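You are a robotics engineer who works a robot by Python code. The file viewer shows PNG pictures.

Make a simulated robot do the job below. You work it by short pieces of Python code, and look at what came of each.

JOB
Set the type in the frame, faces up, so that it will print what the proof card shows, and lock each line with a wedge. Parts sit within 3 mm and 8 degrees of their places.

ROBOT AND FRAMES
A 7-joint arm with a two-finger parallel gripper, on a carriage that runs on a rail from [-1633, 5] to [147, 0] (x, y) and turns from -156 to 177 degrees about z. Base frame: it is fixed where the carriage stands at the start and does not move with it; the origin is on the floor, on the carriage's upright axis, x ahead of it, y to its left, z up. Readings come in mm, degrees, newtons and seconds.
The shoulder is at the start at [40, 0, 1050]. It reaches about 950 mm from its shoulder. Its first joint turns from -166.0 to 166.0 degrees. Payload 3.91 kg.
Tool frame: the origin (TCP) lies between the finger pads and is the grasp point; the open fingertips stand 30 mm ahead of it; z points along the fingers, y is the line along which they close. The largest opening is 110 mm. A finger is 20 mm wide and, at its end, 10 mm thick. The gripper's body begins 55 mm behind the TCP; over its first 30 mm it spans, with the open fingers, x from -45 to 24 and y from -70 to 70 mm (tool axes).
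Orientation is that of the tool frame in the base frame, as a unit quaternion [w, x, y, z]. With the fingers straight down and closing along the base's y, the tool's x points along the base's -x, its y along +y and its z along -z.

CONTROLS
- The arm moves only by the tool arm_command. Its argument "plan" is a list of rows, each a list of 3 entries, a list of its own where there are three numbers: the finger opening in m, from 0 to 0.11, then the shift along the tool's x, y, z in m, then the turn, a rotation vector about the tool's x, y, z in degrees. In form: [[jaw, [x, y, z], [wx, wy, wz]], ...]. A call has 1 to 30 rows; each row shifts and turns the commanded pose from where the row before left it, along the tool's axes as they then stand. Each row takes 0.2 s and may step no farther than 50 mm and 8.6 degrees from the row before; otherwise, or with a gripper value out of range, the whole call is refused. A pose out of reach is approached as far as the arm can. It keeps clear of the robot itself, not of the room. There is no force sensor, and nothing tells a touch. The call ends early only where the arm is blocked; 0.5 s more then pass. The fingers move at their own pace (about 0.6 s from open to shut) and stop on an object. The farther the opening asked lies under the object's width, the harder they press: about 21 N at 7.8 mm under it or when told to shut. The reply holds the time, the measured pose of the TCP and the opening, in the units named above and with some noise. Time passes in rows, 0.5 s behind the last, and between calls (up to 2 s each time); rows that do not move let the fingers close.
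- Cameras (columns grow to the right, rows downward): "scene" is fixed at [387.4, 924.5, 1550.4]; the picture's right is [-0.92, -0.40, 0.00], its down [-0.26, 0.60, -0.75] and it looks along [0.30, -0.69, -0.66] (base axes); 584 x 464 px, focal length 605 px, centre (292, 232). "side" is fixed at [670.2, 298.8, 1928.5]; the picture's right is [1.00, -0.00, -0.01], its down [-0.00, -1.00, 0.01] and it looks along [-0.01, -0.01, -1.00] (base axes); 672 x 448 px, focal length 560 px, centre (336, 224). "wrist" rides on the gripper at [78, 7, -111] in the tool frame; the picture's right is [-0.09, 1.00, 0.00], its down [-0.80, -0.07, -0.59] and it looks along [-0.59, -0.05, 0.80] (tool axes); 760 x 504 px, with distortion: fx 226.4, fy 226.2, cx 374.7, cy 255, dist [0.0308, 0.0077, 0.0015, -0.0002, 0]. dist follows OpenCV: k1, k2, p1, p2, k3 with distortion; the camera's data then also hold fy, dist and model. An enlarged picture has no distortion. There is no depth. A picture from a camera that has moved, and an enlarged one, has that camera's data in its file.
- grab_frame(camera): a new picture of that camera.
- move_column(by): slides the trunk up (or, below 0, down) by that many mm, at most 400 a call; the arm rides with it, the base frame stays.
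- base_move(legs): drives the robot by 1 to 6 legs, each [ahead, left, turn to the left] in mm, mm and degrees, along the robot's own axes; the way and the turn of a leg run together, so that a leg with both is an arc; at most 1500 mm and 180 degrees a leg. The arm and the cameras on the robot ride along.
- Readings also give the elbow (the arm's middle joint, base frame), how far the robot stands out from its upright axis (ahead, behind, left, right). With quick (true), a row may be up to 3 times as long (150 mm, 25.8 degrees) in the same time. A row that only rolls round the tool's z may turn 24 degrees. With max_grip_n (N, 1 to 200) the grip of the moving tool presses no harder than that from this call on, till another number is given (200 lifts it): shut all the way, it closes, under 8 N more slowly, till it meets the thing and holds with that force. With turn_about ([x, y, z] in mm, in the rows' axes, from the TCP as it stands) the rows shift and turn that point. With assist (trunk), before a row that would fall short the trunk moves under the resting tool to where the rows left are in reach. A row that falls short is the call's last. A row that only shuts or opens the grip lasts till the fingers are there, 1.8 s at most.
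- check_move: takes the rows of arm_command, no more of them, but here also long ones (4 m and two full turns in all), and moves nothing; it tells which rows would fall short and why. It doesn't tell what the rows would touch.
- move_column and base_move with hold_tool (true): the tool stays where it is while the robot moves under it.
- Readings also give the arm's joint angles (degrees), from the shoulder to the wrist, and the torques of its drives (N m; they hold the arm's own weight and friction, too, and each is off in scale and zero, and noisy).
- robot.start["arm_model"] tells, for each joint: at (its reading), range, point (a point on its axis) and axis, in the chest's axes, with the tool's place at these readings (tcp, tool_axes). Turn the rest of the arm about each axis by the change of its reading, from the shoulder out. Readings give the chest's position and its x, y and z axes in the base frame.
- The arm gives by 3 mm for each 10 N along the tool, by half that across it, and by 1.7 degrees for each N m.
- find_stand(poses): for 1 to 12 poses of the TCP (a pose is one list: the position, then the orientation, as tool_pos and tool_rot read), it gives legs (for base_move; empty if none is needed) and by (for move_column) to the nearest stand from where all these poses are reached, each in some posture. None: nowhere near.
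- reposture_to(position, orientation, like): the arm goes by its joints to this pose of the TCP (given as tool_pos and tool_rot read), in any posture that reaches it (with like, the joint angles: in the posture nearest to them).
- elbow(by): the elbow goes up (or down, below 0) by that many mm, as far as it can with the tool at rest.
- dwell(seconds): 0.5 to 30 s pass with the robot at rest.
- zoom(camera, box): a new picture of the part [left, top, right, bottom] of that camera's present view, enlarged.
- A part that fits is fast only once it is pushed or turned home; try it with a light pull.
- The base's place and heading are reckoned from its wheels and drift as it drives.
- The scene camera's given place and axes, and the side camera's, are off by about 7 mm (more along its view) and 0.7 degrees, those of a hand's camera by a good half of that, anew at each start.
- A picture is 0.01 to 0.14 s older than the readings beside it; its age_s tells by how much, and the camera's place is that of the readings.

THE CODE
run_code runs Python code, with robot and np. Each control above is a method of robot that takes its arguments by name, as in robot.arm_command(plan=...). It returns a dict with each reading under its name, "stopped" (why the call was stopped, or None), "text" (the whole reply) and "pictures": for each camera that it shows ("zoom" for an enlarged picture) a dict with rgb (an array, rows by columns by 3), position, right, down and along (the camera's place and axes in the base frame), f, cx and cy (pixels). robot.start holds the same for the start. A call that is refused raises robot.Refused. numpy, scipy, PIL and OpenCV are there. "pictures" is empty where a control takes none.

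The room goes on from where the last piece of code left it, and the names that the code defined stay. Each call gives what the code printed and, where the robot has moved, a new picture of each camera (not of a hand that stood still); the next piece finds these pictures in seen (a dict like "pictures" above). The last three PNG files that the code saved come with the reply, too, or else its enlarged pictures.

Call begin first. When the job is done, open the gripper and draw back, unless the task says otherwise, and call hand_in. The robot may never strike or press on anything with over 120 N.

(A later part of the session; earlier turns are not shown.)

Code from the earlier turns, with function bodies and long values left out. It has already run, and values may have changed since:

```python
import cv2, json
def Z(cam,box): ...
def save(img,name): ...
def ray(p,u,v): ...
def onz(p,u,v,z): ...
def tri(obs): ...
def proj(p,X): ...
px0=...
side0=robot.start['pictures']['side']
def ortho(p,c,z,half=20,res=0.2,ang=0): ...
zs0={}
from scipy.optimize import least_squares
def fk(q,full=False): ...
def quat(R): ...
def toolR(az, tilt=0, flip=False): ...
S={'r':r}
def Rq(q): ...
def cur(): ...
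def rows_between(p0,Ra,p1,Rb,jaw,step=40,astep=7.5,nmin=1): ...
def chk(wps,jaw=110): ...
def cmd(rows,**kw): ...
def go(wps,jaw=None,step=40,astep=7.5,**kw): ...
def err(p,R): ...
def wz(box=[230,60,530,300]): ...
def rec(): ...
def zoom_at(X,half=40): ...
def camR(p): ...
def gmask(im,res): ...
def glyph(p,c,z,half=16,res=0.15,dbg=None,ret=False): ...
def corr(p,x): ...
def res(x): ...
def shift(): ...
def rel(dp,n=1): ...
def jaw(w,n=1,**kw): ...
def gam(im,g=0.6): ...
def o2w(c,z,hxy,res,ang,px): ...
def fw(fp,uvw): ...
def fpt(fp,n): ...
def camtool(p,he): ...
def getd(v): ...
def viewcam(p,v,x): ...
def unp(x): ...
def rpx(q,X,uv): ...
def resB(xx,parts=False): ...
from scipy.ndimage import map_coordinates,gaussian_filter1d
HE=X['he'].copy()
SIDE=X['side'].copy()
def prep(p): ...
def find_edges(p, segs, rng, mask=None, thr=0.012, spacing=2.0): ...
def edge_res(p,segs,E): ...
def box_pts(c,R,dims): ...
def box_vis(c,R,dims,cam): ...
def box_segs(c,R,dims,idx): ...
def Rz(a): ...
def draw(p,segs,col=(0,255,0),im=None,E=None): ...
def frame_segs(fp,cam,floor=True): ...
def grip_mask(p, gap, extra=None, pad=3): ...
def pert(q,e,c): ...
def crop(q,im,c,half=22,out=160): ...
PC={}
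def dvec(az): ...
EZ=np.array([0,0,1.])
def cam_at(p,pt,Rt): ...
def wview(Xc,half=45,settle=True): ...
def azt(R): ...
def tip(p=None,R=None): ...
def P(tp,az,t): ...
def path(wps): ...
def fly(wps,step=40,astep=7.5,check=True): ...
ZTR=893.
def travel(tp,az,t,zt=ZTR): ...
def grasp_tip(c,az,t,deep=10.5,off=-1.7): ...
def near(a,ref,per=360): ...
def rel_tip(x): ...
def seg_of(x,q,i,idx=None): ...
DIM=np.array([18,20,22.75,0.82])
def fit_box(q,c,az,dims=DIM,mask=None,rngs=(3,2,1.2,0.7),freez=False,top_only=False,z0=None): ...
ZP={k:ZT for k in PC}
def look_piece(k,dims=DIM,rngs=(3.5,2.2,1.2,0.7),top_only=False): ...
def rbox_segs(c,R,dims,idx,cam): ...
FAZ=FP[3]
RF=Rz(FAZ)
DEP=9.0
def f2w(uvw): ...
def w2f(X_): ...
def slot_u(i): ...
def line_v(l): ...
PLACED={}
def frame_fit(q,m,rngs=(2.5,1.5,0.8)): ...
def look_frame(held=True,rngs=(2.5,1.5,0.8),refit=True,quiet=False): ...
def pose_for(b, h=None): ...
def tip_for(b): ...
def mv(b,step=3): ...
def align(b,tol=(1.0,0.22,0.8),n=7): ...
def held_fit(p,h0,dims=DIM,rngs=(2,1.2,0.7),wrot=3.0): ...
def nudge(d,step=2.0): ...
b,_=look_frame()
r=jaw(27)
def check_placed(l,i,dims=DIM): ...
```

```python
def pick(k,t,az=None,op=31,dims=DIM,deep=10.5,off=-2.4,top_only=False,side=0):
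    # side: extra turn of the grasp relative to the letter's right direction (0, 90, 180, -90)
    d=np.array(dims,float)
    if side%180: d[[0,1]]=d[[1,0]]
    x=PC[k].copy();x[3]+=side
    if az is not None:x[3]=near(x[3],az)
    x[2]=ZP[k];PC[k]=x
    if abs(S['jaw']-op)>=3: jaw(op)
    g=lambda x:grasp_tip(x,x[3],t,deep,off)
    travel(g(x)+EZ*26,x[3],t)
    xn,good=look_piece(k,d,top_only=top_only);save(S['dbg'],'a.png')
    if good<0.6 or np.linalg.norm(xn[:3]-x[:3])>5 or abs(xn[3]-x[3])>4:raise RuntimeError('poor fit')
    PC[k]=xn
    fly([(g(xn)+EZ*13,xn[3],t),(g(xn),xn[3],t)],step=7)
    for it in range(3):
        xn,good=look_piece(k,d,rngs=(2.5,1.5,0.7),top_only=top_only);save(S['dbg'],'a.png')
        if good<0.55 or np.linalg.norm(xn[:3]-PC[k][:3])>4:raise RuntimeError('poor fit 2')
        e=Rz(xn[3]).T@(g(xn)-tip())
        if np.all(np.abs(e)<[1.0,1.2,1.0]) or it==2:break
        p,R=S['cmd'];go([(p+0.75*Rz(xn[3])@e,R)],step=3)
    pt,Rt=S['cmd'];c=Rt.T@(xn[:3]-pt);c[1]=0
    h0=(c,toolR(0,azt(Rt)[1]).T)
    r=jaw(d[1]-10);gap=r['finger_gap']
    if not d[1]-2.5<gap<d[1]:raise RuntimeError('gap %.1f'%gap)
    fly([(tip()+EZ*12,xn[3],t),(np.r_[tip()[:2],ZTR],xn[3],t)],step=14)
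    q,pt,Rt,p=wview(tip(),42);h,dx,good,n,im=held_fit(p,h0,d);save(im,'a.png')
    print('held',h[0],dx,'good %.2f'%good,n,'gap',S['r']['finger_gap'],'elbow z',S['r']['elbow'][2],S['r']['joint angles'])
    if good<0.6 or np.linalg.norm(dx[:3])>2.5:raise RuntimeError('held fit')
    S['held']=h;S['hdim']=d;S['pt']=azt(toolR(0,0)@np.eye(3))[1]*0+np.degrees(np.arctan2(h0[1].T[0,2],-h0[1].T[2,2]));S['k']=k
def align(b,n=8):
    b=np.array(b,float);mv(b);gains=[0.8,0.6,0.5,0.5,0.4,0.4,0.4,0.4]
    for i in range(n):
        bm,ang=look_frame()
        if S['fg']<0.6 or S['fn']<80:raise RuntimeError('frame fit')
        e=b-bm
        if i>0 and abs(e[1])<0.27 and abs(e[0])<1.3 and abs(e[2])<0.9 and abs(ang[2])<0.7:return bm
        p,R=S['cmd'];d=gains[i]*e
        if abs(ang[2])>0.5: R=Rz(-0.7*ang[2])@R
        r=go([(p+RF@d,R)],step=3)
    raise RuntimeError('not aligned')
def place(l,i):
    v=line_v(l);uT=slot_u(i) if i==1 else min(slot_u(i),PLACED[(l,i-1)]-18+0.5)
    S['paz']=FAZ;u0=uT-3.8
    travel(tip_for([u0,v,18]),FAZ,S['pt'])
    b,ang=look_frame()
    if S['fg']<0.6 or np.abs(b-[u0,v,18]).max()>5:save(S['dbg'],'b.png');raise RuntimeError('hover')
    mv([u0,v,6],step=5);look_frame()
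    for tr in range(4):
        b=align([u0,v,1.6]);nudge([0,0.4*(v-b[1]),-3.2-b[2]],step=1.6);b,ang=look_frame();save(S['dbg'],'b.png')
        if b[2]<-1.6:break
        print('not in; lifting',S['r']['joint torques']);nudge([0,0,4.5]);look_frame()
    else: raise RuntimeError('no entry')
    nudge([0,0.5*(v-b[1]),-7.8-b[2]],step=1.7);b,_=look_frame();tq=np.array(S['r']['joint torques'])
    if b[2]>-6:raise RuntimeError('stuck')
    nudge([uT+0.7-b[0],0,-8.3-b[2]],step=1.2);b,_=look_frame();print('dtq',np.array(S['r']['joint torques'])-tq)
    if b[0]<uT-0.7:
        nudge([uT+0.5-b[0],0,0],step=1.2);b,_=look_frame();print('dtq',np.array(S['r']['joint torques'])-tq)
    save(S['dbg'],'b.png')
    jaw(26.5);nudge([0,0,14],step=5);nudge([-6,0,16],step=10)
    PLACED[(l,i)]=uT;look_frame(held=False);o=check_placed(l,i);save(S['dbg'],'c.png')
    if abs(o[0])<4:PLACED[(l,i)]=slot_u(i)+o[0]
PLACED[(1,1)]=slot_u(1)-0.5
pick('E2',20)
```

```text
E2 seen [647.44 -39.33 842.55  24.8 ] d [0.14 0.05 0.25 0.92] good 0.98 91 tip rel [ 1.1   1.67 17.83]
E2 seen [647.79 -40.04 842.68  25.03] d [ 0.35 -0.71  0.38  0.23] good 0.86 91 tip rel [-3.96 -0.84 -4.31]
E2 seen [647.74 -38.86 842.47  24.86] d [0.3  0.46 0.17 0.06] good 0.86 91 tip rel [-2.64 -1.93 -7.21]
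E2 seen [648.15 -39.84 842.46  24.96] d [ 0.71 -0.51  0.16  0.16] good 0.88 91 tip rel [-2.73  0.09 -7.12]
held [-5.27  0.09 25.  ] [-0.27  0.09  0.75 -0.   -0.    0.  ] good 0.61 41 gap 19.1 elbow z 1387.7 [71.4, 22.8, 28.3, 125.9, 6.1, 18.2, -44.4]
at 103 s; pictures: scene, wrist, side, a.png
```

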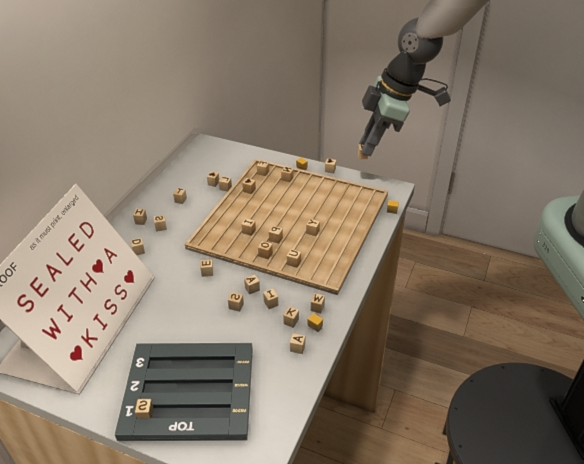

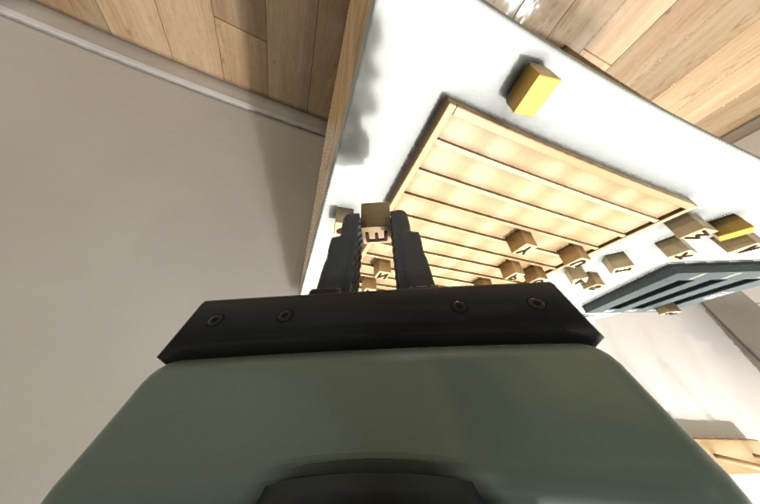

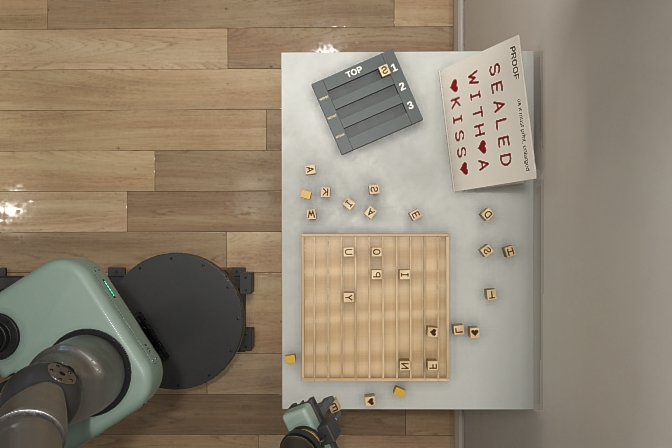

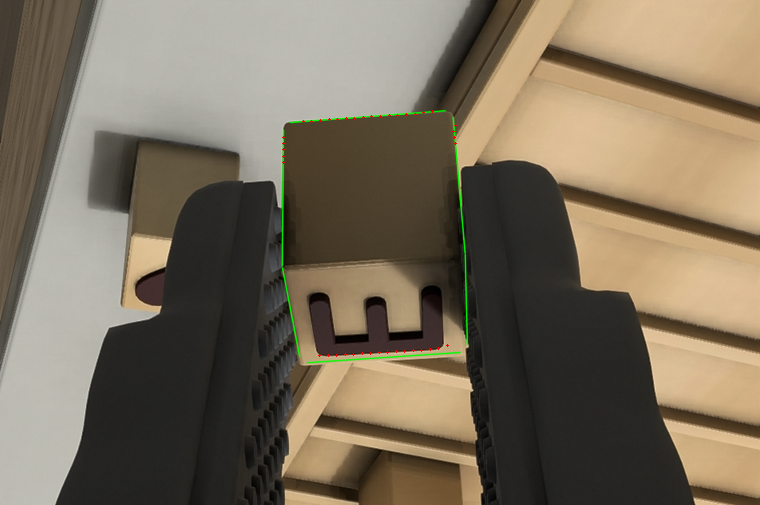

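```python
def prep(p):
    if 'L' not in p: p['L']=np.log(cv2.GaussianBlur(p['rgb'].astype(np.float32),(0,0),0.7)+12)
    if p['L'].shape[2]==3:
        gs=cv2.GaussianBlur(p['rgb'].astype(np.float32),(0,0),1.2)
        sup=(((gs[...,0]+gs[...,2]+4)/(2*gs[...,1]+4)>1.11)&(gs[...,1]<110)).astype(np.uint8)
        sup=cv2.dilate(cv2.morphologyEx(sup,cv2.MORPH_OPEN,np.ones((3,3))),np.ones((7,7)))
        p['L']=np.dstack([p['L'],sup.astype(np.float32)])
    return p['L']
def find_edges(p,segs,rng,mask=None,thr=0.012,spacing=2.0):
    L=prep(p);H,W_=L.shape[:2];out=[];Ls=[np.ascontiguousarray(L[...,k]) for k in range(4)]
    for si,(A,B) in enumerate(segs):
        ln=np.linalg.norm(B-A);n=max(2,int(ln/spacing))
        ts=(np.arange(n)+0.5)/n;ts=ts[(ts*ln>1.2)&((1-ts)*ln>1.2)]
        if len(ts)==0:continue
        Pw=A+ts[:,None]*(B-A);uv=proj(p,Pw);uv2=proj(p,Pw+(B-A)/ln*0.1)
        for t,X_,c,c2 in zip(ts,Pw,uv,uv2):
            tg=c2-c;dep=(X_-p['position'])@p['along']
            if np.linalg.norm(tg)<1e-6 or dep<20 or not(0<c[0]<W_ and 0<c[1]<H):continue
            tg/=np.linalg.norm(tg);nr=np.array([-tg[1],tg[0]])
            sc=p['f']/dep;r=max(2.,rng*sc)
            s=np.arange(-r-2,r+2.01,0.5);tt=np.linspace(-1,1,5)*min(0.8*sc,5)
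            G=c+s[:,None,None]*nr+tt[None,:,None]*tg
            if G[...,0].min()<2 or G[...,1].min()<2 or G[...,0].max()>W_-3 or G[...,1].max()>H-3:continue
            if mask is not None and mask[G[...,1].astype(int),G[...,0].astype(int)].any():continue
            pr=np.stack([map_coordinates(Ls[k],[G[...,1],G[...,0]],order=1).mean(1) for k in range(4)],1)
            g=gaussian_filter1d(pr[:,:3],1.2,axis=0,order=1)*2
            lum=g.mean(1);m=np.sqrt(lum**2+4*((g-lum[:,None])**2).sum(1))
            mw=m*np.exp(-0.5*(s/(1.0*r))**2)
            ok=np.r_[False,(m[1:-1]>=m[:-2])&(m[1:-1]>=m[2:]),False]&(np.abs(s)<=r)&(pr[:,3]<0.1)
            if not ok.any():continue
            i=np.argmax(np.where(ok,mw,-1))
            if m[i]<thr:continue
            den=m[i-1]-2*m[i]+m[i+1];ds=0.5*(m[i-1]-m[i+1])/den*0.5 if den<0 else 0
            out.append((si,t,c+(s[i]+ds)*nr,m[i]))
    return out
q,pt,Rt,p=wview(tip(),42);h,dx,good,n,im=held_fit(p,(np.array([-5.0,0,24.25]),S['held'][1]));save(im,'a.png');print(h[0],dx,good,n,S['pt'])
S['held']=h
if good>0.8: place(1,2)
```

```text
[-4.86  0.16 23.82] [ 0.14  0.16 -0.43 -0.    0.    0.01] 0.9743589743589743 39 19.961001994951985
bottom [27.94 42.33 20.26] ang [ 0.14 -0.05  0.19] | slip [-0.   -0.16  0.    0.    0.   -0.  ] 1.00 | fr [-0.34 -0.72 -0.42] 0.95 361 tipz 35.5
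bottom [32.35 37.46  5.74] ang [ 0.15 -0.11 -0.28] | slip [-0.57 -0.17 -0.72  0.   -0.    0.  ] 0.86 | fr [-0.5   0.13 -0.12] 0.89 316 tipz 20.1
bottom [32.18 39.44  1.68] ang [ 0.14 -0.01  0.17] | slip [-0.14 -0.23 -0.21  0.   -0.   -0.  ] 0.75 | fr [-0.26 -0.44  0.28] 0.92 312 tipz 16.7
bottom [30.97 39.16  1.86] ang [-0.21  0.33  0.23] | slip [ 0.14 -0.22  0.06 -0.    0.    0.  ] 0.91 | fr [-0.93 -0.17  0.3 ] 0.90 312 tipz 17.2
bottom [31.34 39.17  2.33] ang [-0.21  0.33  0.23] | slip [-0.38 -0.21 -0.29  0.   -0.   -0.  ] 1.00 | fr [-0.92 -0.17  0.28] 0.92 311 tipz 17.2
bottom [31.06 39.11  2.11] ang [-0.06  0.23  0.33] | slip [-0.09 -0.22 -0.16  0.   -0.   -0.  ] 0.82 | fr [-0.7  -0.85 -0.27] 0.91 327 tipz 17.2
bottom [31.49 39.21  1.97] ang [-0.24  0.39  0.22] | slip [-0.41 -0.26 -0.17  0.   -0.   -0.  ] 0.93 | fr [-0.1   0.23  1.4 ] 0.90 304 tipz 17.0
bottom [31.41 39.36 -0.35] ang [-0.21  0.36  0.21] | slip [ 0.56 -0.2   0.32  0.    0.   -0.01] 0.74 | fr [-0.89 -1.16 -0.04] 0.92 322 tipz 15.4
bottom [32.26 39.35  1.56] ang [-0.24  0.37  0.21] | slip [-0.49 -0.23 -0.19 -0.   -0.    0.  ] 1.00 | fr [-0.81 -0.98  0.44] 0.91 311 tipz 16.5
bottom [32.24 39.35  1.5 ] ang [-0.25  0.38  0.22] | slip [-0.52 -0.23 -0.22  0.   -0.   -0.  ] 1.00 | fr [-0.8  -0.98  0.35] 0.91 312 tipz 16.4
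Traceback (most recent call last):
  File "code34", line 39, in <module>
    if good>0.8: place(1,2)
                 ~~~~~^^^^^
  File "code33", line 50, in place
    b=align([u0,v,1.6]);nudge([0,0.4*(v-b[1]),-3.2-b[2]],step=1.6);b,ang=look_frame();save(S['dbg'],'b.png')
  File "code33", line 41, in align
    raise RuntimeError('not aligned')
RuntimeError: not aligned
at 117 s; pictures: scene, wrist, side, a.png
```

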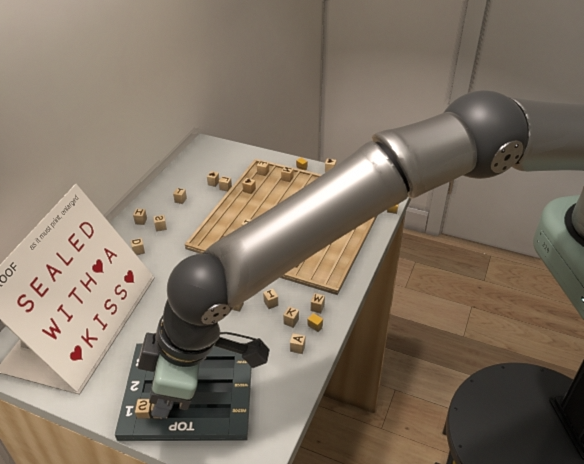

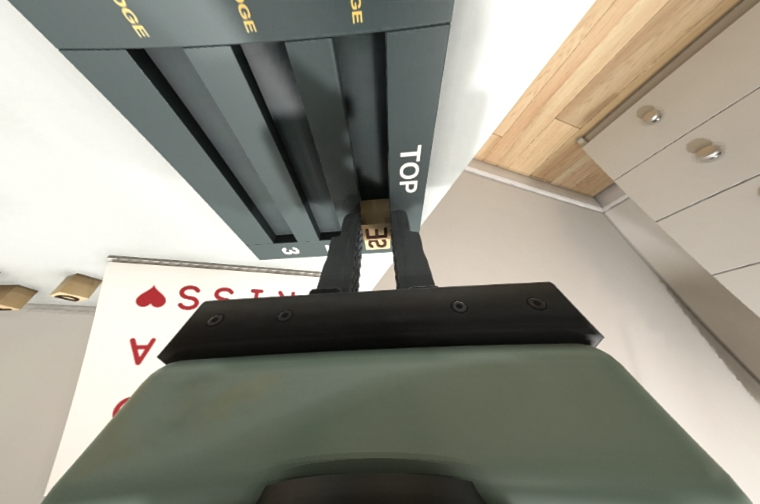

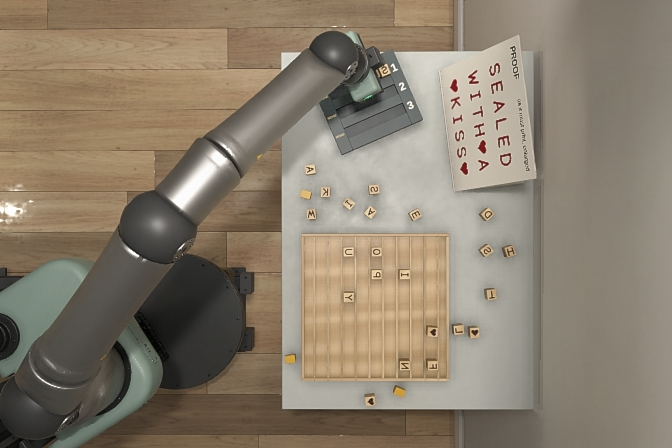

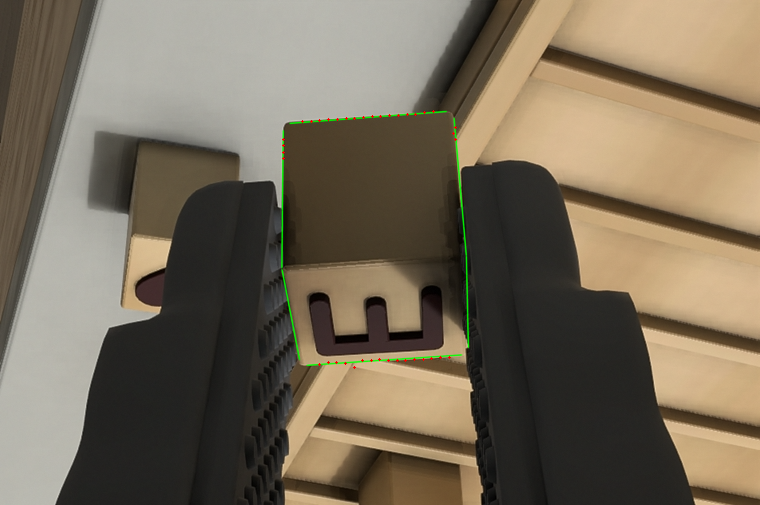

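```python
S['held']=(S['held'][0]*[1,0,1]+[0,-0.03,0],S['held'][1])
def lk():
    b,a=look_frame(refit=False,quiet=True);return b
nudge([0,0,5]);b0=lk();tot=np.zeros(3);print(b0)
for d in [[0,0,0]]+[[0,.3,0]]*7+[[0,-.3,0]]*7:
    nudge(d);tot+=d;print(tot,lk()-b0,S['r']['joint angles'])
print('up-down')
for dv in [0,0,0,0.5,0,0,-0.5,0]:
    p,R=S['cmd'];go([(p+RF@[0,dv,6],R),(p+RF@[0,dv,0],R)],step=2);tot+=[0,dv,0];print(tot,lk()-b0,S['r']['joint angles'])
```

```text
[29.98 40.33  6.65]
[0. 0. 0.] [-0.01 -0.01 -0.1 ] [-17.6, 64.1, -3.7, 48.2, -6.6, 50.3, 29.1]
[0.  0.3 0. ] [-0.1   0.99 -0.16] [-17.7, 64.2, -3.8, 48.0, -6.6, 50.4, 29.2]
[0.  0.6 0. ] [ 0.85  0.96 -0.22] [-17.6, 64.5, -3.7, 47.5, -6.6, 50.6, 29.1]
[0.  0.9 0. ] [ 0.85  1.01 -0.12] [-17.6, 64.5, -3.7, 47.5, -6.6, 50.6, 29.1]
[0.  1.2 0. ] [-0.06  0.99 -0.15] [-17.7, 64.2, -3.8, 48.0, -6.6, 50.4, 29.2]
[0.  1.5 0. ] [0.02 1.4  0.42] [-17.7, 64.3, -3.8, 47.8, -6.6, 50.5, 29.2]
[0.  1.8 0. ] [0.04 1.43 0.44] [-17.7, 64.3, -3.8, 47.8, -6.6, 50.5, 29.2]
[0.  2.1 0. ] [-0.01  2.49  1.42] [-17.8, 64.3, -3.8, 47.6, -6.6, 50.7, 29.3]
[0.  1.8 0. ] [-0.04  2.48  1.37] [-17.8, 64.3, -3.8, 47.6, -6.6, 50.7, 29.3]
[0.  1.5 0. ] [0.01 2.53 0.17] [-17.8, 64.4, -3.8, 47.6, -6.6, 50.6, 29.3]
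[0.  1.2 0. ] [0.02 1.47 0.23] [-17.7, 64.3, -3.8, 47.8, -6.6, 50.5, 29.2]
[0.  0.9 0. ] [-0.03  2.5   0.13] [-17.8, 64.4, -3.8, 47.6, -6.6, 50.6, 29.3]
[0.  0.6 0. ] [-0.03  2.48  0.14] [-17.8, 64.4, -3.8, 47.6, -6.6, 50.6, 29.3]
[0.  0.3 0. ] [-1.02  1.46  0.25] [-17.8, 64.1, -3.8, 48.3, -6.6, 50.3, 29.3]
[ 0. -0.  0.] [-1.05  1.48  0.16] [-17.8, 64.1, -3.8, 48.3, -6.6, 50.3, 29.3]
up-down
[ 0. -0.  0.] [-0.19  0.06  0.2 ] [-17.6, 64.1, -3.8, 48.2, -6.6, 50.3, 29.1]
[ 0. -0.  0.] [0.84 0.09 0.1 ] [-17.6, 64.3, -3.8, 47.7, -6.6, 50.5, 29.0]
[ 0. -0.  0.] [ 1.3   0.81 -0.25] [-17.6, 64.5, -3.8, 47.4, -6.5, 50.7, 29.1]
[0.  0.5 0. ] [0.5  1.09 0.46] [-17.7, 64.3, -3.8, 47.7, -6.5, 50.6, 29.1]
[0.  0.5 0. ] [-0.83  1.03 -0.15] [-17.8, 64.1, -3.9, 48.3, -6.5, 50.2, 29.2]
[0.  0.5 0. ] [ 0.43  0.98 -0.48] [-17.7, 64.4, -3.8, 47.7, -6.5, 50.5, 29.1]
[ 0. -0.  0.] [ 0.41  0.1  -0.38] [-17.6, 64.3, -3.8, 47.9, -6.5, 50.4, 29.1]
[ 0. -0.  0.] [ 0.45  0.06 -0.2 ] [-17.6, 64.3, -3.9, 47.9, -6.5, 50.4, 29.0]
at 149 s; pictures: scene, wrist, side, 416_zoom.png, 419_zoom.png, 422_zoom.png
```

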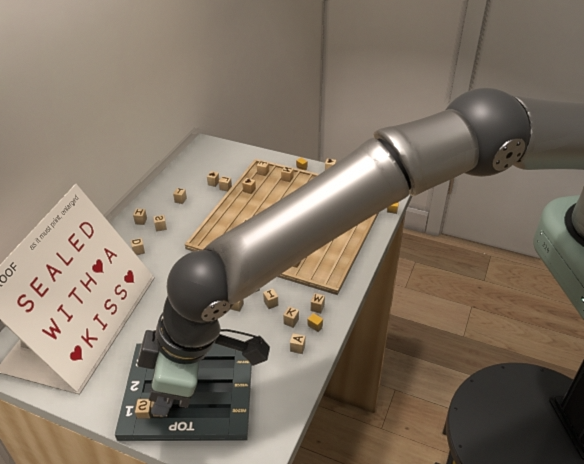

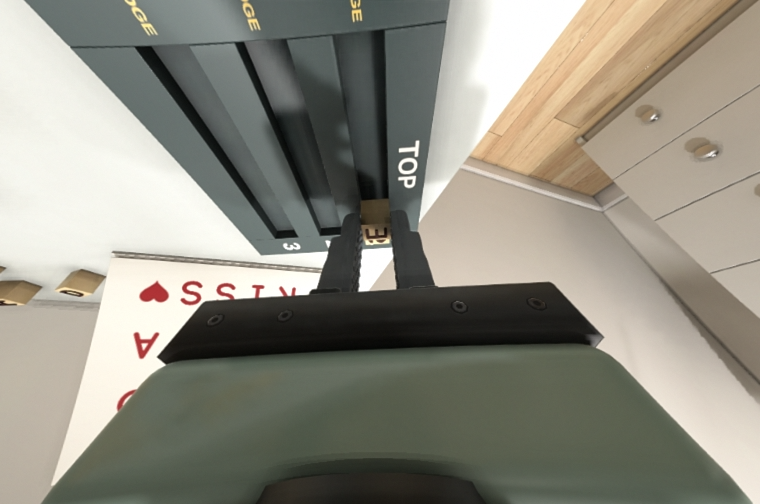

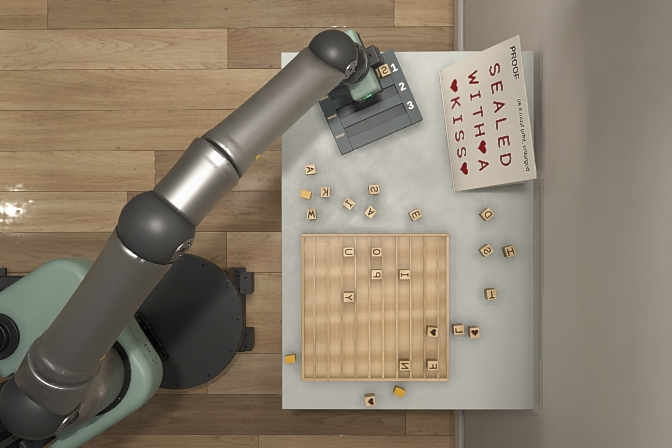

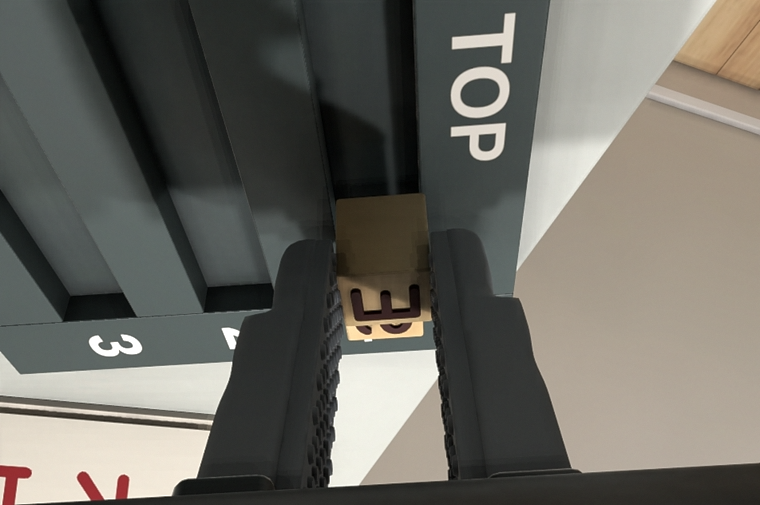

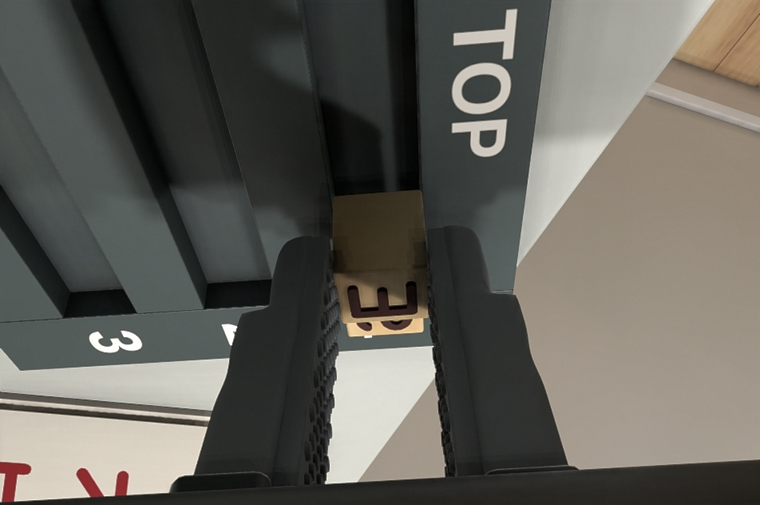

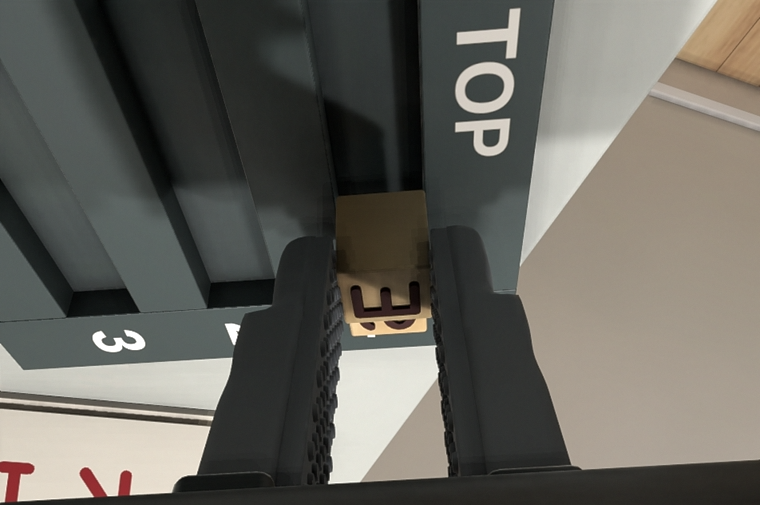

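```python
def glyph_in_hand(p):
    q=camtool(p,HE);c,R=S['held'];d=S['hdim']
    gx,gy=np.meshgrid(np.arange(-d[0]/2,d[0]/2,.15),np.arange(-d[1]/2+1,d[1]/2-1,.15))
    Pw=c+np.stack([gx,gy,np.full_like(gx,0.8)],-1).reshape(-1,3)@R.T
    uv=proj(q,Pw).reshape(*gx.shape,2).astype(np.float32);im=cv2.remap(p['rgb'],uv[...,0],uv[...,1],cv2.INTER_LINEAR)
    gs=cv2.GaussianBlur(im.astype(np.float32),(0,0),2);m=((gs[...,0]+gs[...,2]+4)/(2*gs[...,1]+4)>1.11)&(gs[...,1]<110)
    return np.array([gx[m].mean(),gy[m].mean()]) if m.sum()>200 else np.full(2,np.nan)
_lf=look_frame
def look_frame(held=True,rngs=(2.5,1.5,0.8),refit=False,quiet=False):
    o=_lf(held,rngs,refit,True)
    if held:
        S['slip']=glyph_in_hand(S['q'])-S.get('gref',0)
        if not quiet:print(' bottom',o[0],'ang',o[1],'slip',S['slip'],'fr',S['fx'][:3],'%.2f'%S['fg'],S['fn'])
    elif not quiet:print(' tip',w2f(tip()),'fr',S['fx'][:3],'%.2f'%S['fg'],S['fn'])
    return o
def align(b,n=12,tv=0.4):
    b=np.array(b,float);mv(b)
    for i in range(n):
        bm,ang=look_frame()
        if S['fg']<0.6 or S['fn']<80:raise RuntimeError('frame fit')
        e=b-bm
        if abs(e[1])<tv and abs(e[0])<1.6 and -1.3<e[2]<1.3 and abs(ang[2])<0.7:return bm
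        p,R=S['cmd'];d=e*[0.6,0.8,0.6]
        if abs(ang[2])>0.5: R=Rz(-0.7*ang[2])@R
        r=go([(p+RF@(d+[0,0,2.5]),R),(p+RF@d,R)],step=2.6)
    raise RuntimeError('not aligned')
def place(l,i,resume=False):
    v=line_v(l);uT=slot_u(i) if i==1 else min(slot_u(i),PLACED[(l,i-1)]-18+0.3)
    S['paz']=FAZ;u0=uT-4.2;S['gref']=0
    if not resume: travel(tip_for([u0,v,18]),FAZ,S['pt'])
    b,ang=look_frame(rngs=(3.5,2,1.2,0.8));S['gref']=S['slip']
    if not resume:
        if S['fg']<0.6 or np.abs(b-[u0,v,18]).max()>5:save(S['dbg'],'b.png');raise RuntimeError('hover')
        p,R=pose_for([u0,v,7]);pc,Rcur=S['cmd'];go([(p,R)],step=5);look_frame()
    for tr in range(5):
        b=align([u0,v,2.0]);tq=np.array(S['r']['joint torques']);nudge([0,0.4*(v-b[1]),-3.0-b[2]],step=1.7);b,ang=look_frame();save(S['dbg'],'b.png')
        dt=np.array(S['r']['joint torques'])-tq
        if np.abs(S['slip']).max()>1.5:raise RuntimeError('slipped')
        if b[2]<-1.4:break
        print('not in; lifting',dt);nudge([0,0,5]);look_frame()
    else: raise RuntimeError('no entry')
    nudge([0,0.5*(v-b[1]),-7.6-b[2]],step=1.7);b,_=look_frame();tq=np.array(S['r']['joint torques'])
    if b[2]>-5.5 or np.abs(S['slip']).max()>1.5:raise RuntimeError('stuck')
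    nudge([uT+0.7-b[0],0,-8.2-b[2]],step=1.2);b,_=look_frame();dt=np.array(S['r']['joint torques'])-tq;print(' dtq',dt)
    if b[0]<uT-0.4 and dt[5]>-0.5:
        nudge([max(1.0,uT+0.5-b[0]),0,0],step=1.2);b,_=look_frame();print(' dtq',np.array(S['r']['joint torques'])-tq)
    save(S['dbg'],'b.png')
    jaw(26.5);nudge([0,0,14],step=5);nudge([-6,0,16],step=10)
    PLACED[(l,i)]=uT;look_frame(held=False);o=check_placed(l,i);save(S['dbg'],'c.png')
    if abs(o[0])<4:PLACED[(l,i)]=slot_u(i)+o[0]
place(1,2,resume=True)
```

```text
bottom [30.44 40.39  6.54] ang [-0.25  0.38  0.21] slip [-0.66  0.12] fr [ 0.27 -0.2  -0.16] 0.90 325
 bottom [31.55 40.07  1.75] ang [ 0.28 -0.14 -0.28] slip [ 1.13 -0.14] fr [-0.8  -1.05 -0.4 ] 0.92 334
 bottom [30.71 40.12 -2.38] ang [ 0.26 -0.07 -0.31] slip [ 0.12 -0.34] fr [-0.41  0.24 -0.3 ] 0.91 305
 bottom [30.62 40.04 -7.2 ] ang [ 0.24 -0.22 -0.28] slip [-1.07 -0.13] fr [-0.73 -0.26  0.52] 0.91 303
 bottom [34.16 40.27 -7.22] ang [ 0.28 -0.25 -0.29] slip [-1.03 -0.16] fr [-0.81 -0.65 -0.13] 0.91 297
 dtq [-0.18  0.53  0.16  0.14  0.07 -0.25  0.11]
 bottom [35.74 40.29 -7.2 ] ang [ 0.23 -0.26 -0.3 ] slip [-1.04 -0.18] fr [-1.04 -0.21 -0.12] 0.90 295
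 dtq [-0.25  0.06 -0.08  0.17  0.08 -0.19  0.07]
 tip [28.81 40.05 35.81] fr [-0.91 -0.74  0.27] 0.92 335
placed 1 2 err [ 0.12  0.52 -0.55] yaw -0.1 good 1.00 76
at 160 s; pictures: scene, wrist, side, b.png, c.png
```

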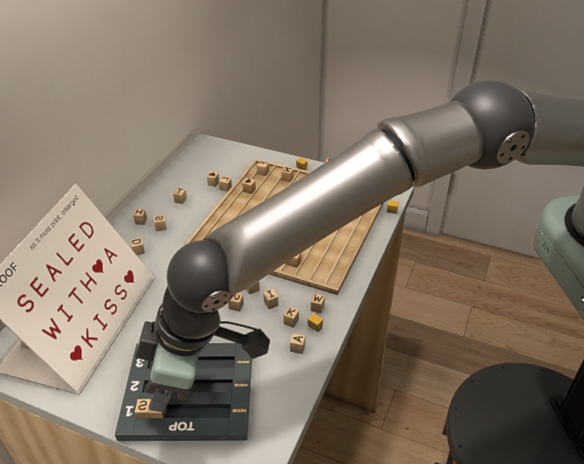

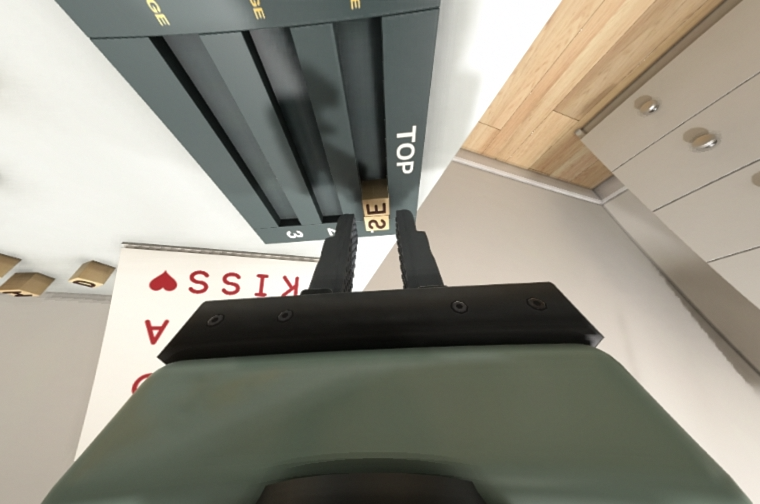

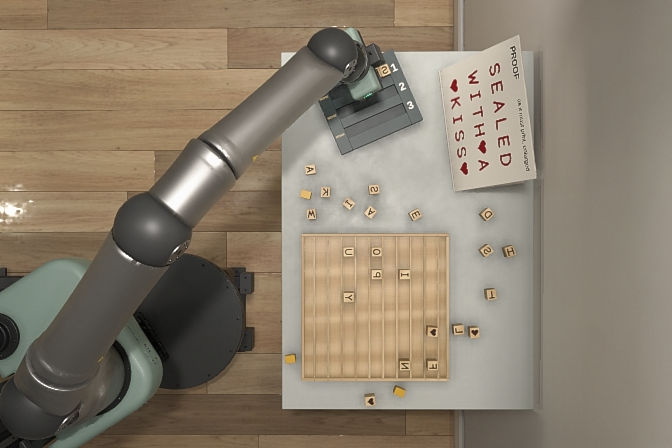

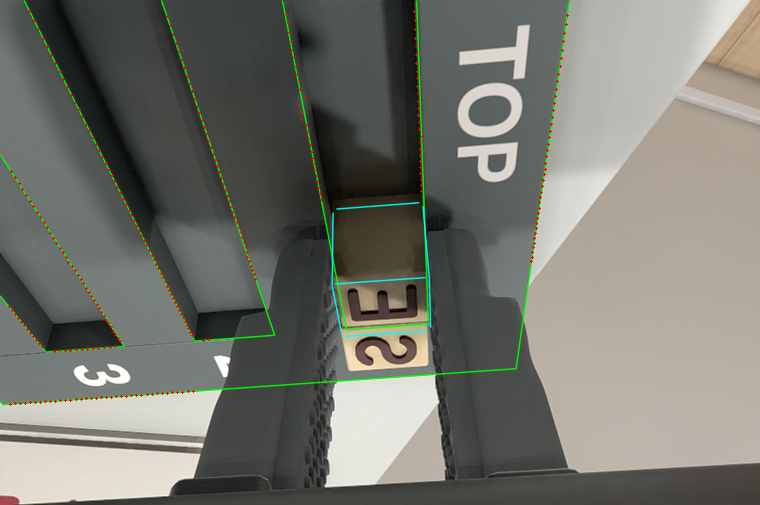

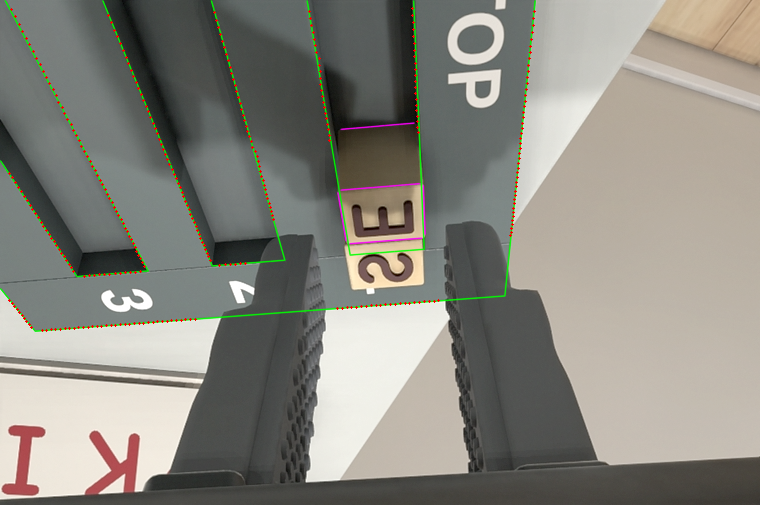

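```python
def normview(p,res=1/1100.):
    gx,gy=np.meshgrid(np.arange(-0.22,0.22,res),np.arange(-0.3,0.0,res))
    return cv2.remap(p['rgb'],(p['cx']+p['f']*gx).astype(np.float32),(p['cy']+p['f']*gy).astype(np.float32),cv2.INTER_CUBIC)
refn=None
for bx in [[254,130,495,290],[255,131,496,291],[256,132,497,292],[253,133,494,293],[257,134,498,294],[254,129,495,289],[311,170,438,254],[312,171,439,255],[254,130,495,290]]:
    p=Z('wrist',bx);n_=normview(p)[...,1].astype(np.float32)
    if refn is None:refn=n_
    sh=cv2.phaseCorrelate(refn[130:300,20:-20].copy(),n_[130:300,20:-20].copy(),cv2.createHanningWindow((refn.shape[1]-40,170),cv2.CV_32F))
    print(bx,p['f'],p['cx'],p['cy'],p['rgb'].shape,np.array(sh[0])*150/1100)
save(Z('scene',[120,385,190,441])['rgb'],'a.png')
```

```text
[254, 130, 495, 290] 717.4 380.4 393.6 (505, 760, 3) [-0.  0.]
[255, 131, 496, 291] 717.4 377.3 390.4 (505, 760, 3) [-0.01 -0.03]
[256, 132, 497, 292] 717.4 374.2 387.2 (505, 760, 3) [-0.01 -0.03]
[253, 133, 494, 293] 717.4 383.6 384.2 (505, 760, 3) [ 0.03 -0.01]
[257, 134, 498, 294] 717.4 371.2 381.0 (505, 760, 3) [-0.04  0.03]
[254, 129, 495, 289] 717.8 380.4 396.7 (505, 760, 3) [0.   0.04]
[311, 170, 438, 254] 1358.0 381.1 509.5 (505, 760, 3) [0.04 0.04]
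[312, 171, 439, 255] 1358.0 375.0 503.7 (505, 760, 3) [0.04 0.04]
[254, 130, 495, 290] 717.4 380.4 393.6 (505, 760, 3) [0. 0.]
at 160 s; pictures: a.png
```

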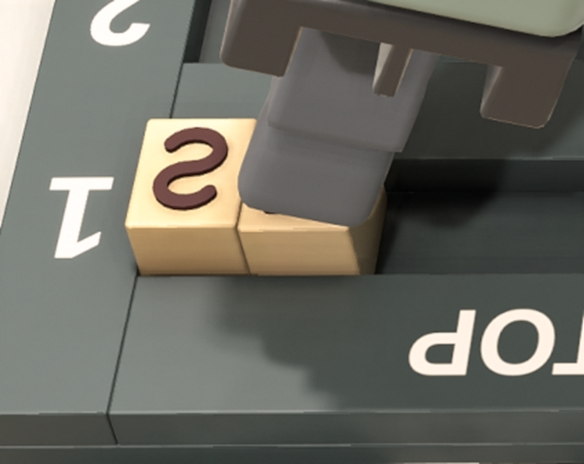

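```python
def place(l,i,resume=False):
    v=line_v(l);uT=slot_u(i) if i==1 else min(slot_u(i),PLACED[(l,i-1)]-18+0.3)
    S['paz']=FAZ;u0=uT-4.2;S['gref']=0
    if not resume: travel(tip_for([u0,v,18]),FAZ,S['pt'])
    S['held']=(S['held'][0]*[1,0,1]+[0,-0.03,0],S['held'][1])
    b,ang=look_frame(rngs=(3.5,2,1.2,0.8));S['gref']=S['slip']
    if not resume:
        if S['fg']<0.6 or np.abs(b-[u0,v,18]).max()>5:save(S['dbg'],'b.png');raise RuntimeError('hover')
        go([pose_for([u0,v,7])],step=5);look_frame()
    for tr in range(5):
        b=align([u0,v,2.0]);tq=np.array(S['r']['joint torques']);nudge([0,0.4*(v-b[1]),-3.0-b[2]],step=1.7);b,ang=look_frame();save(S['dbg'],'b.png')
        dt=np.array(S['r']['joint torques'])-tq
        if np.abs(S['slip']).max()>2.5:raise RuntimeError('slipped')
        if b[2]<-1.4 and dt[1]<2.5:break
        print('not in; lifting',dt);nudge([0,0,5]);look_frame()
    else: raise RuntimeError('no entry')
    nudge([0,0.5*(v-b[1]),-7.6-b[2]],step=1.7);b,_=look_frame();tq=np.array(S['r']['joint torques'])
    if b[2]>-5.5 or np.abs(S['slip']).max()>2.5:save(S['dbg'],'b.png');raise RuntimeError('stuck')
    nudge([uT+0.9-b[0],0,-8.2-b[2]],step=1.2);b,_=look_frame();dt=np.array(S['r']['joint torques'])-tq;print(' dtq',dt)
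    if b[0]<uT-0.2 and dt[5]>-0.5:
        nudge([max(1.0,uT+0.5-b[0]),0,0],step=1.2);b,_=look_frame();print(' dtq',np.array(S['r']['joint torques'])-tq)
    save(S['dbg'],'b.png')
    jaw(26.5);nudge([0,0,14],step=5);nudge([-6,0,16],step=10)
    PLACED[(l,i)]=uT;look_frame(held=False);o=check_placed(l,i);save(S['dbg'],'c.png')
    if abs(o[0])<4:PLACED[(l,i)]=slot_u(i)+o[0]
pick('A1',15);place(1,3)
```

```text
A1 seen [601.46 402.71 842.82 -82.29] d [-0.81 -0.77  0.52 -0.84] good 0.97 91 tip rel [-2.4  -0.94 19.93]
A1 seen [603.24 403.61 842.12 -82.26] d [ 1.78  0.9  -0.18  0.03] good 1.00 91 tip rel [-3.26  1.11 -9.23]
A1 seen [602.79 403.42 842.15 -82.46] d [ 1.33  0.71 -0.15 -0.17] good 1.00 91 tip rel [-2.27  1.37 -8.21]
A1 seen [603.02 403.69 842.26 -82.35] d [ 1.56  0.98 -0.04 -0.06] good 0.99 91 tip rel [-2.06  0.39 -8.13]
held [-4.1  -0.05 22.23] [-0.   -0.05 -0.45  0.    0.   -0.  ] good 0.97 38 gap 19.3 elbow z 1283.7 [-33.9, 47.5, -30.7, 82.1, 11.1, 64.2, 119.6]
 bottom [ 9.9  41.16 16.92] ang [ 0.01 -0.16  0.02] slip [ 0.17 -0.71] fr [-0.93 -0.54 -0.57] 0.92 389
 bottom [12.86 39.44  8.08] ang [-0.01 -0.15 -0.01] slip [-0.36  0.01] fr [-0.58  0.36 -0.28] 0.90 370
 bottom [12.74 38.66  2.88] ang [0.02 0.31 0.  ] slip [-0.08  0.11] fr [-0.25 -0.77 -0.16] 0.88 359
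 bottom [13.84 39.77  2.13] ang [0.01 0.3  0.  ] slip [-0.05  0.04] fr [-0.95 -0.89  0.26] 0.90 366
 bottom [14.72 40.19 -2.71] ang [0.03 0.27 0.02] slip [-0.14 -0.  ] fr [ 0.04 -0.7   0.23] 0.90 338
 bottom [13.51 39.34 -8.69] ang [0.02 0.27 0.04] slip [-0.33  0.01] fr [-0.41 -0.17 -0.19] 0.93 313
 bottom [18.01 39.31 -7.63] ang [0.06 0.31 0.01] slip [-0.36 -0.02] fr [-0.69 -0.29 -0.77] 0.92 337
 dtq [ 0.55 -0.19 -0.92 -0.48 -0.08 -0.08  0.1 ]
 tip [ 9.86 38.18 35.47] fr [-0.46 -1.18 -0.58] 0.91 369
placed 1 3 err [-0.35 -0.26 -0.15] yaw 0.1 good 1.00 76
at 187 s; pictures: scene, wrist, side, a.png, b.png, c.png
```

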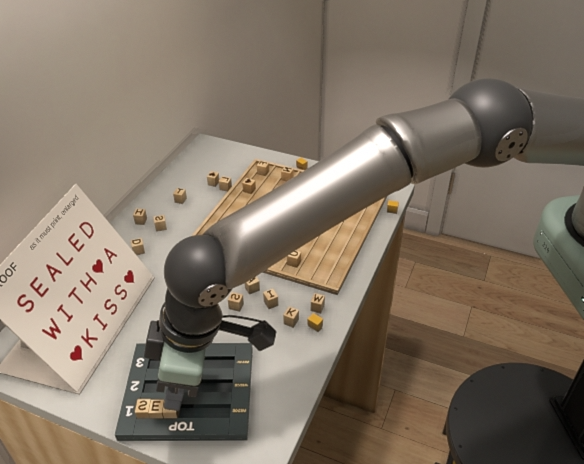

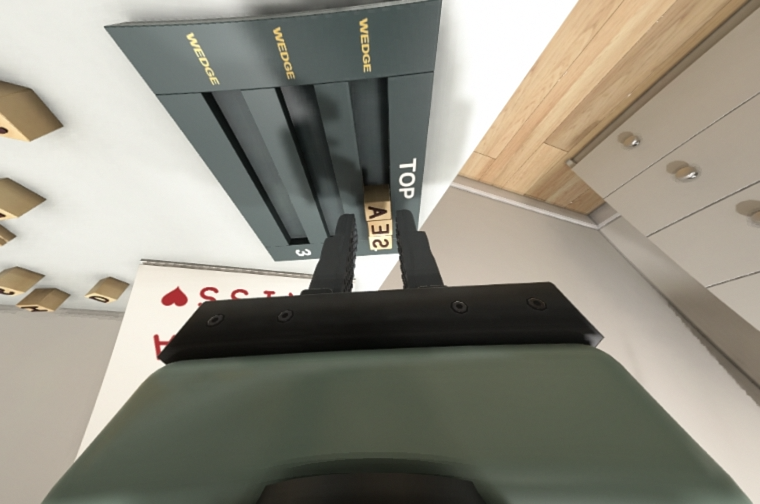

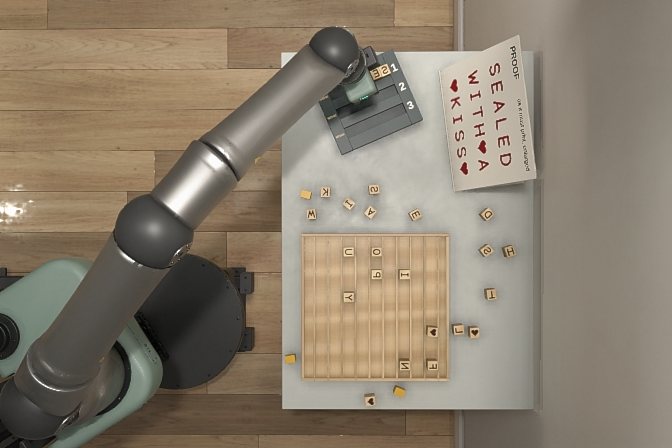

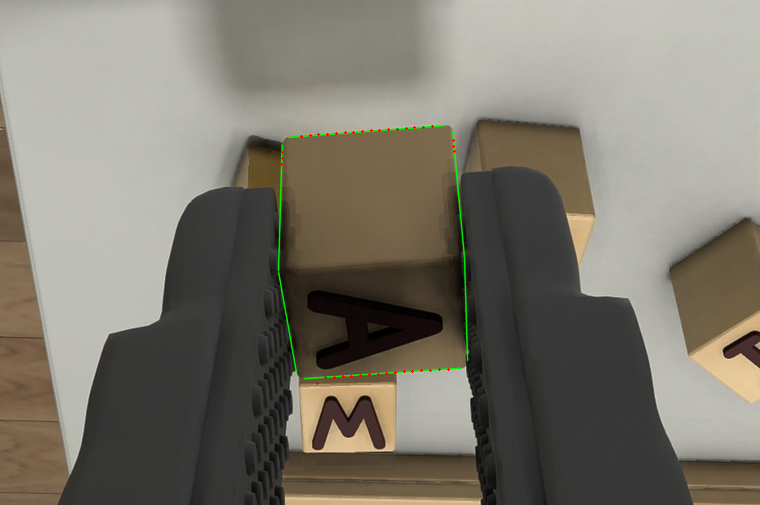

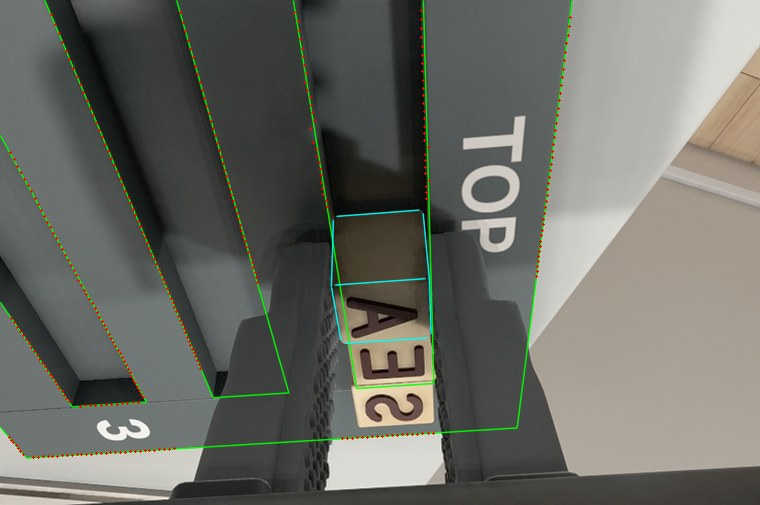

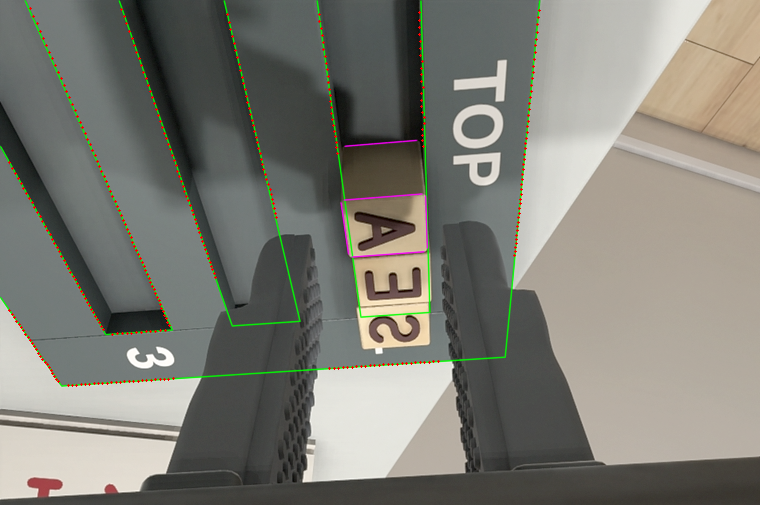

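```python
GONE={'S3','E2','A1'}
for k,a_ in dict(U=-90,O=-90,P=-90,Y=-90,N=-90,F=-90).items():
    q=corr(zs0[k],SIDE);prep(q);g=glyph(q,onz(corr(side0,SIDE),*px0[k],848),848,half=16)[0]
    PC[k]=fit_box(q,np.r_[g[:2],847],a_,rngs=(2.5,1.5,1,0.7),top_only=True)[0];ZP[k]=847
PC0={k:v.copy() for k,v in PC.items()}
def occl(q,k,m):
    dk=np.linalg.norm(PC[k][:3]-q['position'])
    for j,x in PC.items():
        if j==k or j in GONE or np.linalg.norm(x[:2]-PC[k][:2])>70 or np.linalg.norm(x[:3]-q['position'])>dk:continue
        V=box_pts(x[:3]+[0,0,1],Rz(x[3]),(21.5,21.5,24));cv2.fillConvexPoly(m,cv2.convexHull(np.clip(proj(q,V),-2e4,2e4).astype(np.int32)),1)
    return m
def look_piece(k,dims=DIM,rngs=(3.5,2.2,1.2,0.7),top_only=False):
    x=PC[k].copy();x[2]=ZP[k];q,pt,Rt,p=wview(x[:3]-[0,0,6],42)
    m=occl(q,k,grip_mask(q,S['r']['finger_gap']))
    xn,good,n,sg=fit_box(q,x[:3],x[3],dims,m,rngs,freez=True,top_only=top_only)
    S['cmd']=(pt,Rt);S['dbg']=draw(q,sg)
    print(k,'seen',xn,'d',xn-x,'good %.2f'%good,n,'tip rel',rel_tip(xn))
    return xn,good
def do(k,l,i,t,**kw):
    pick(k,t,**kw);GONE.add(k);place(l,i)
do('h1',3,1,20)
```

```text
h1 seen [920.77  84.16 842.45   2.86] d [ 1.   -0.2   0.15 -0.04] good 1.00 72 tip rel [ 0.87  4.29 20.91]
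h1 seen [921.04  84.62 842.13   2.8 ] d [ 0.26  0.46 -0.17 -0.06] good 0.91 66 tip rel [-5.79 -2.11 -8.23]
h1 seen [920.82  84.61 842.06   2.84] d [ 0.05  0.45 -0.24 -0.02] good 0.92 66 tip rel [-3.3  -0.15 -7.54]
held [-5.34 -0.17 23.31] [ 0.35 -0.17 -0.74  0.    0.   -0.01] good 1.00 34 gap 18.9 elbow z 1257.1 [25.9, 51.6, -3.0, 67.4, 2.6, 41.0, 1.0]
 bottom [ 48.91 -41.9   19.  ] ang [-0.34 -0.1  -0.1 ] slip [-0.2   1.28] fr [-0.36 -0.61 -1.  ] 0.83 233
 bottom [ 48.05 -39.48   5.97] ang [ 0.16 -0.01 -0.14] slip [-0.03 -0.  ] fr [-1.    0.22  0.16] 0.83 229
 bottom [ 49.99 -39.15   2.73] ang [ 0.15  0.05 -0.14] slip [ 0.   -0.03] fr [-0.87 -0.74  0.17] 0.84 235
 bottom [ 49.88 -39.16   1.71] ang [ 0.17  0.02 -0.11] slip [ 0.   -0.03] fr [ 0.08 -0.13  0.31] 0.81 229
 bottom [ 48.51 -39.48   2.3 ] ang [ 0.17  0.04 -0.12] slip [-0.   -0.04] fr [-0.25 -0.44  0.02] 0.84 234
 bottom [ 48.49 -39.48  -1.93] ang [ 0.11 -0.04 -0.14] slip [ 0.05 -0.03] fr [-0.52  0.4   0.16] 0.85 229
 bottom [ 47.56 -39.29  -7.13] ang [0.07 0.3  0.2 ] slip [-0.03 -0.02] fr [-1.08 -0.4   0.49] 0.81 232
 bottom [ 53.63 -40.22  -8.76] ang [0.09 0.26 0.24] slip [-0.03  0.02] fr [-0.72 -0.51  0.78] 0.80 211
 dtq [-0.4   0.37 -0.26  0.08 -0.14  0.1   0.02]
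 tip [ 44.74 -40.23  35.19] fr [-0.5  -0.43 -0.17] 0.89 225
placed 3 1 err [-1.38 -0.39 -0.3 ] yaw 0.0 good 0.99 71
at 215 s; pictures: scene, wrist, side, a.png, b.png, c.png
```

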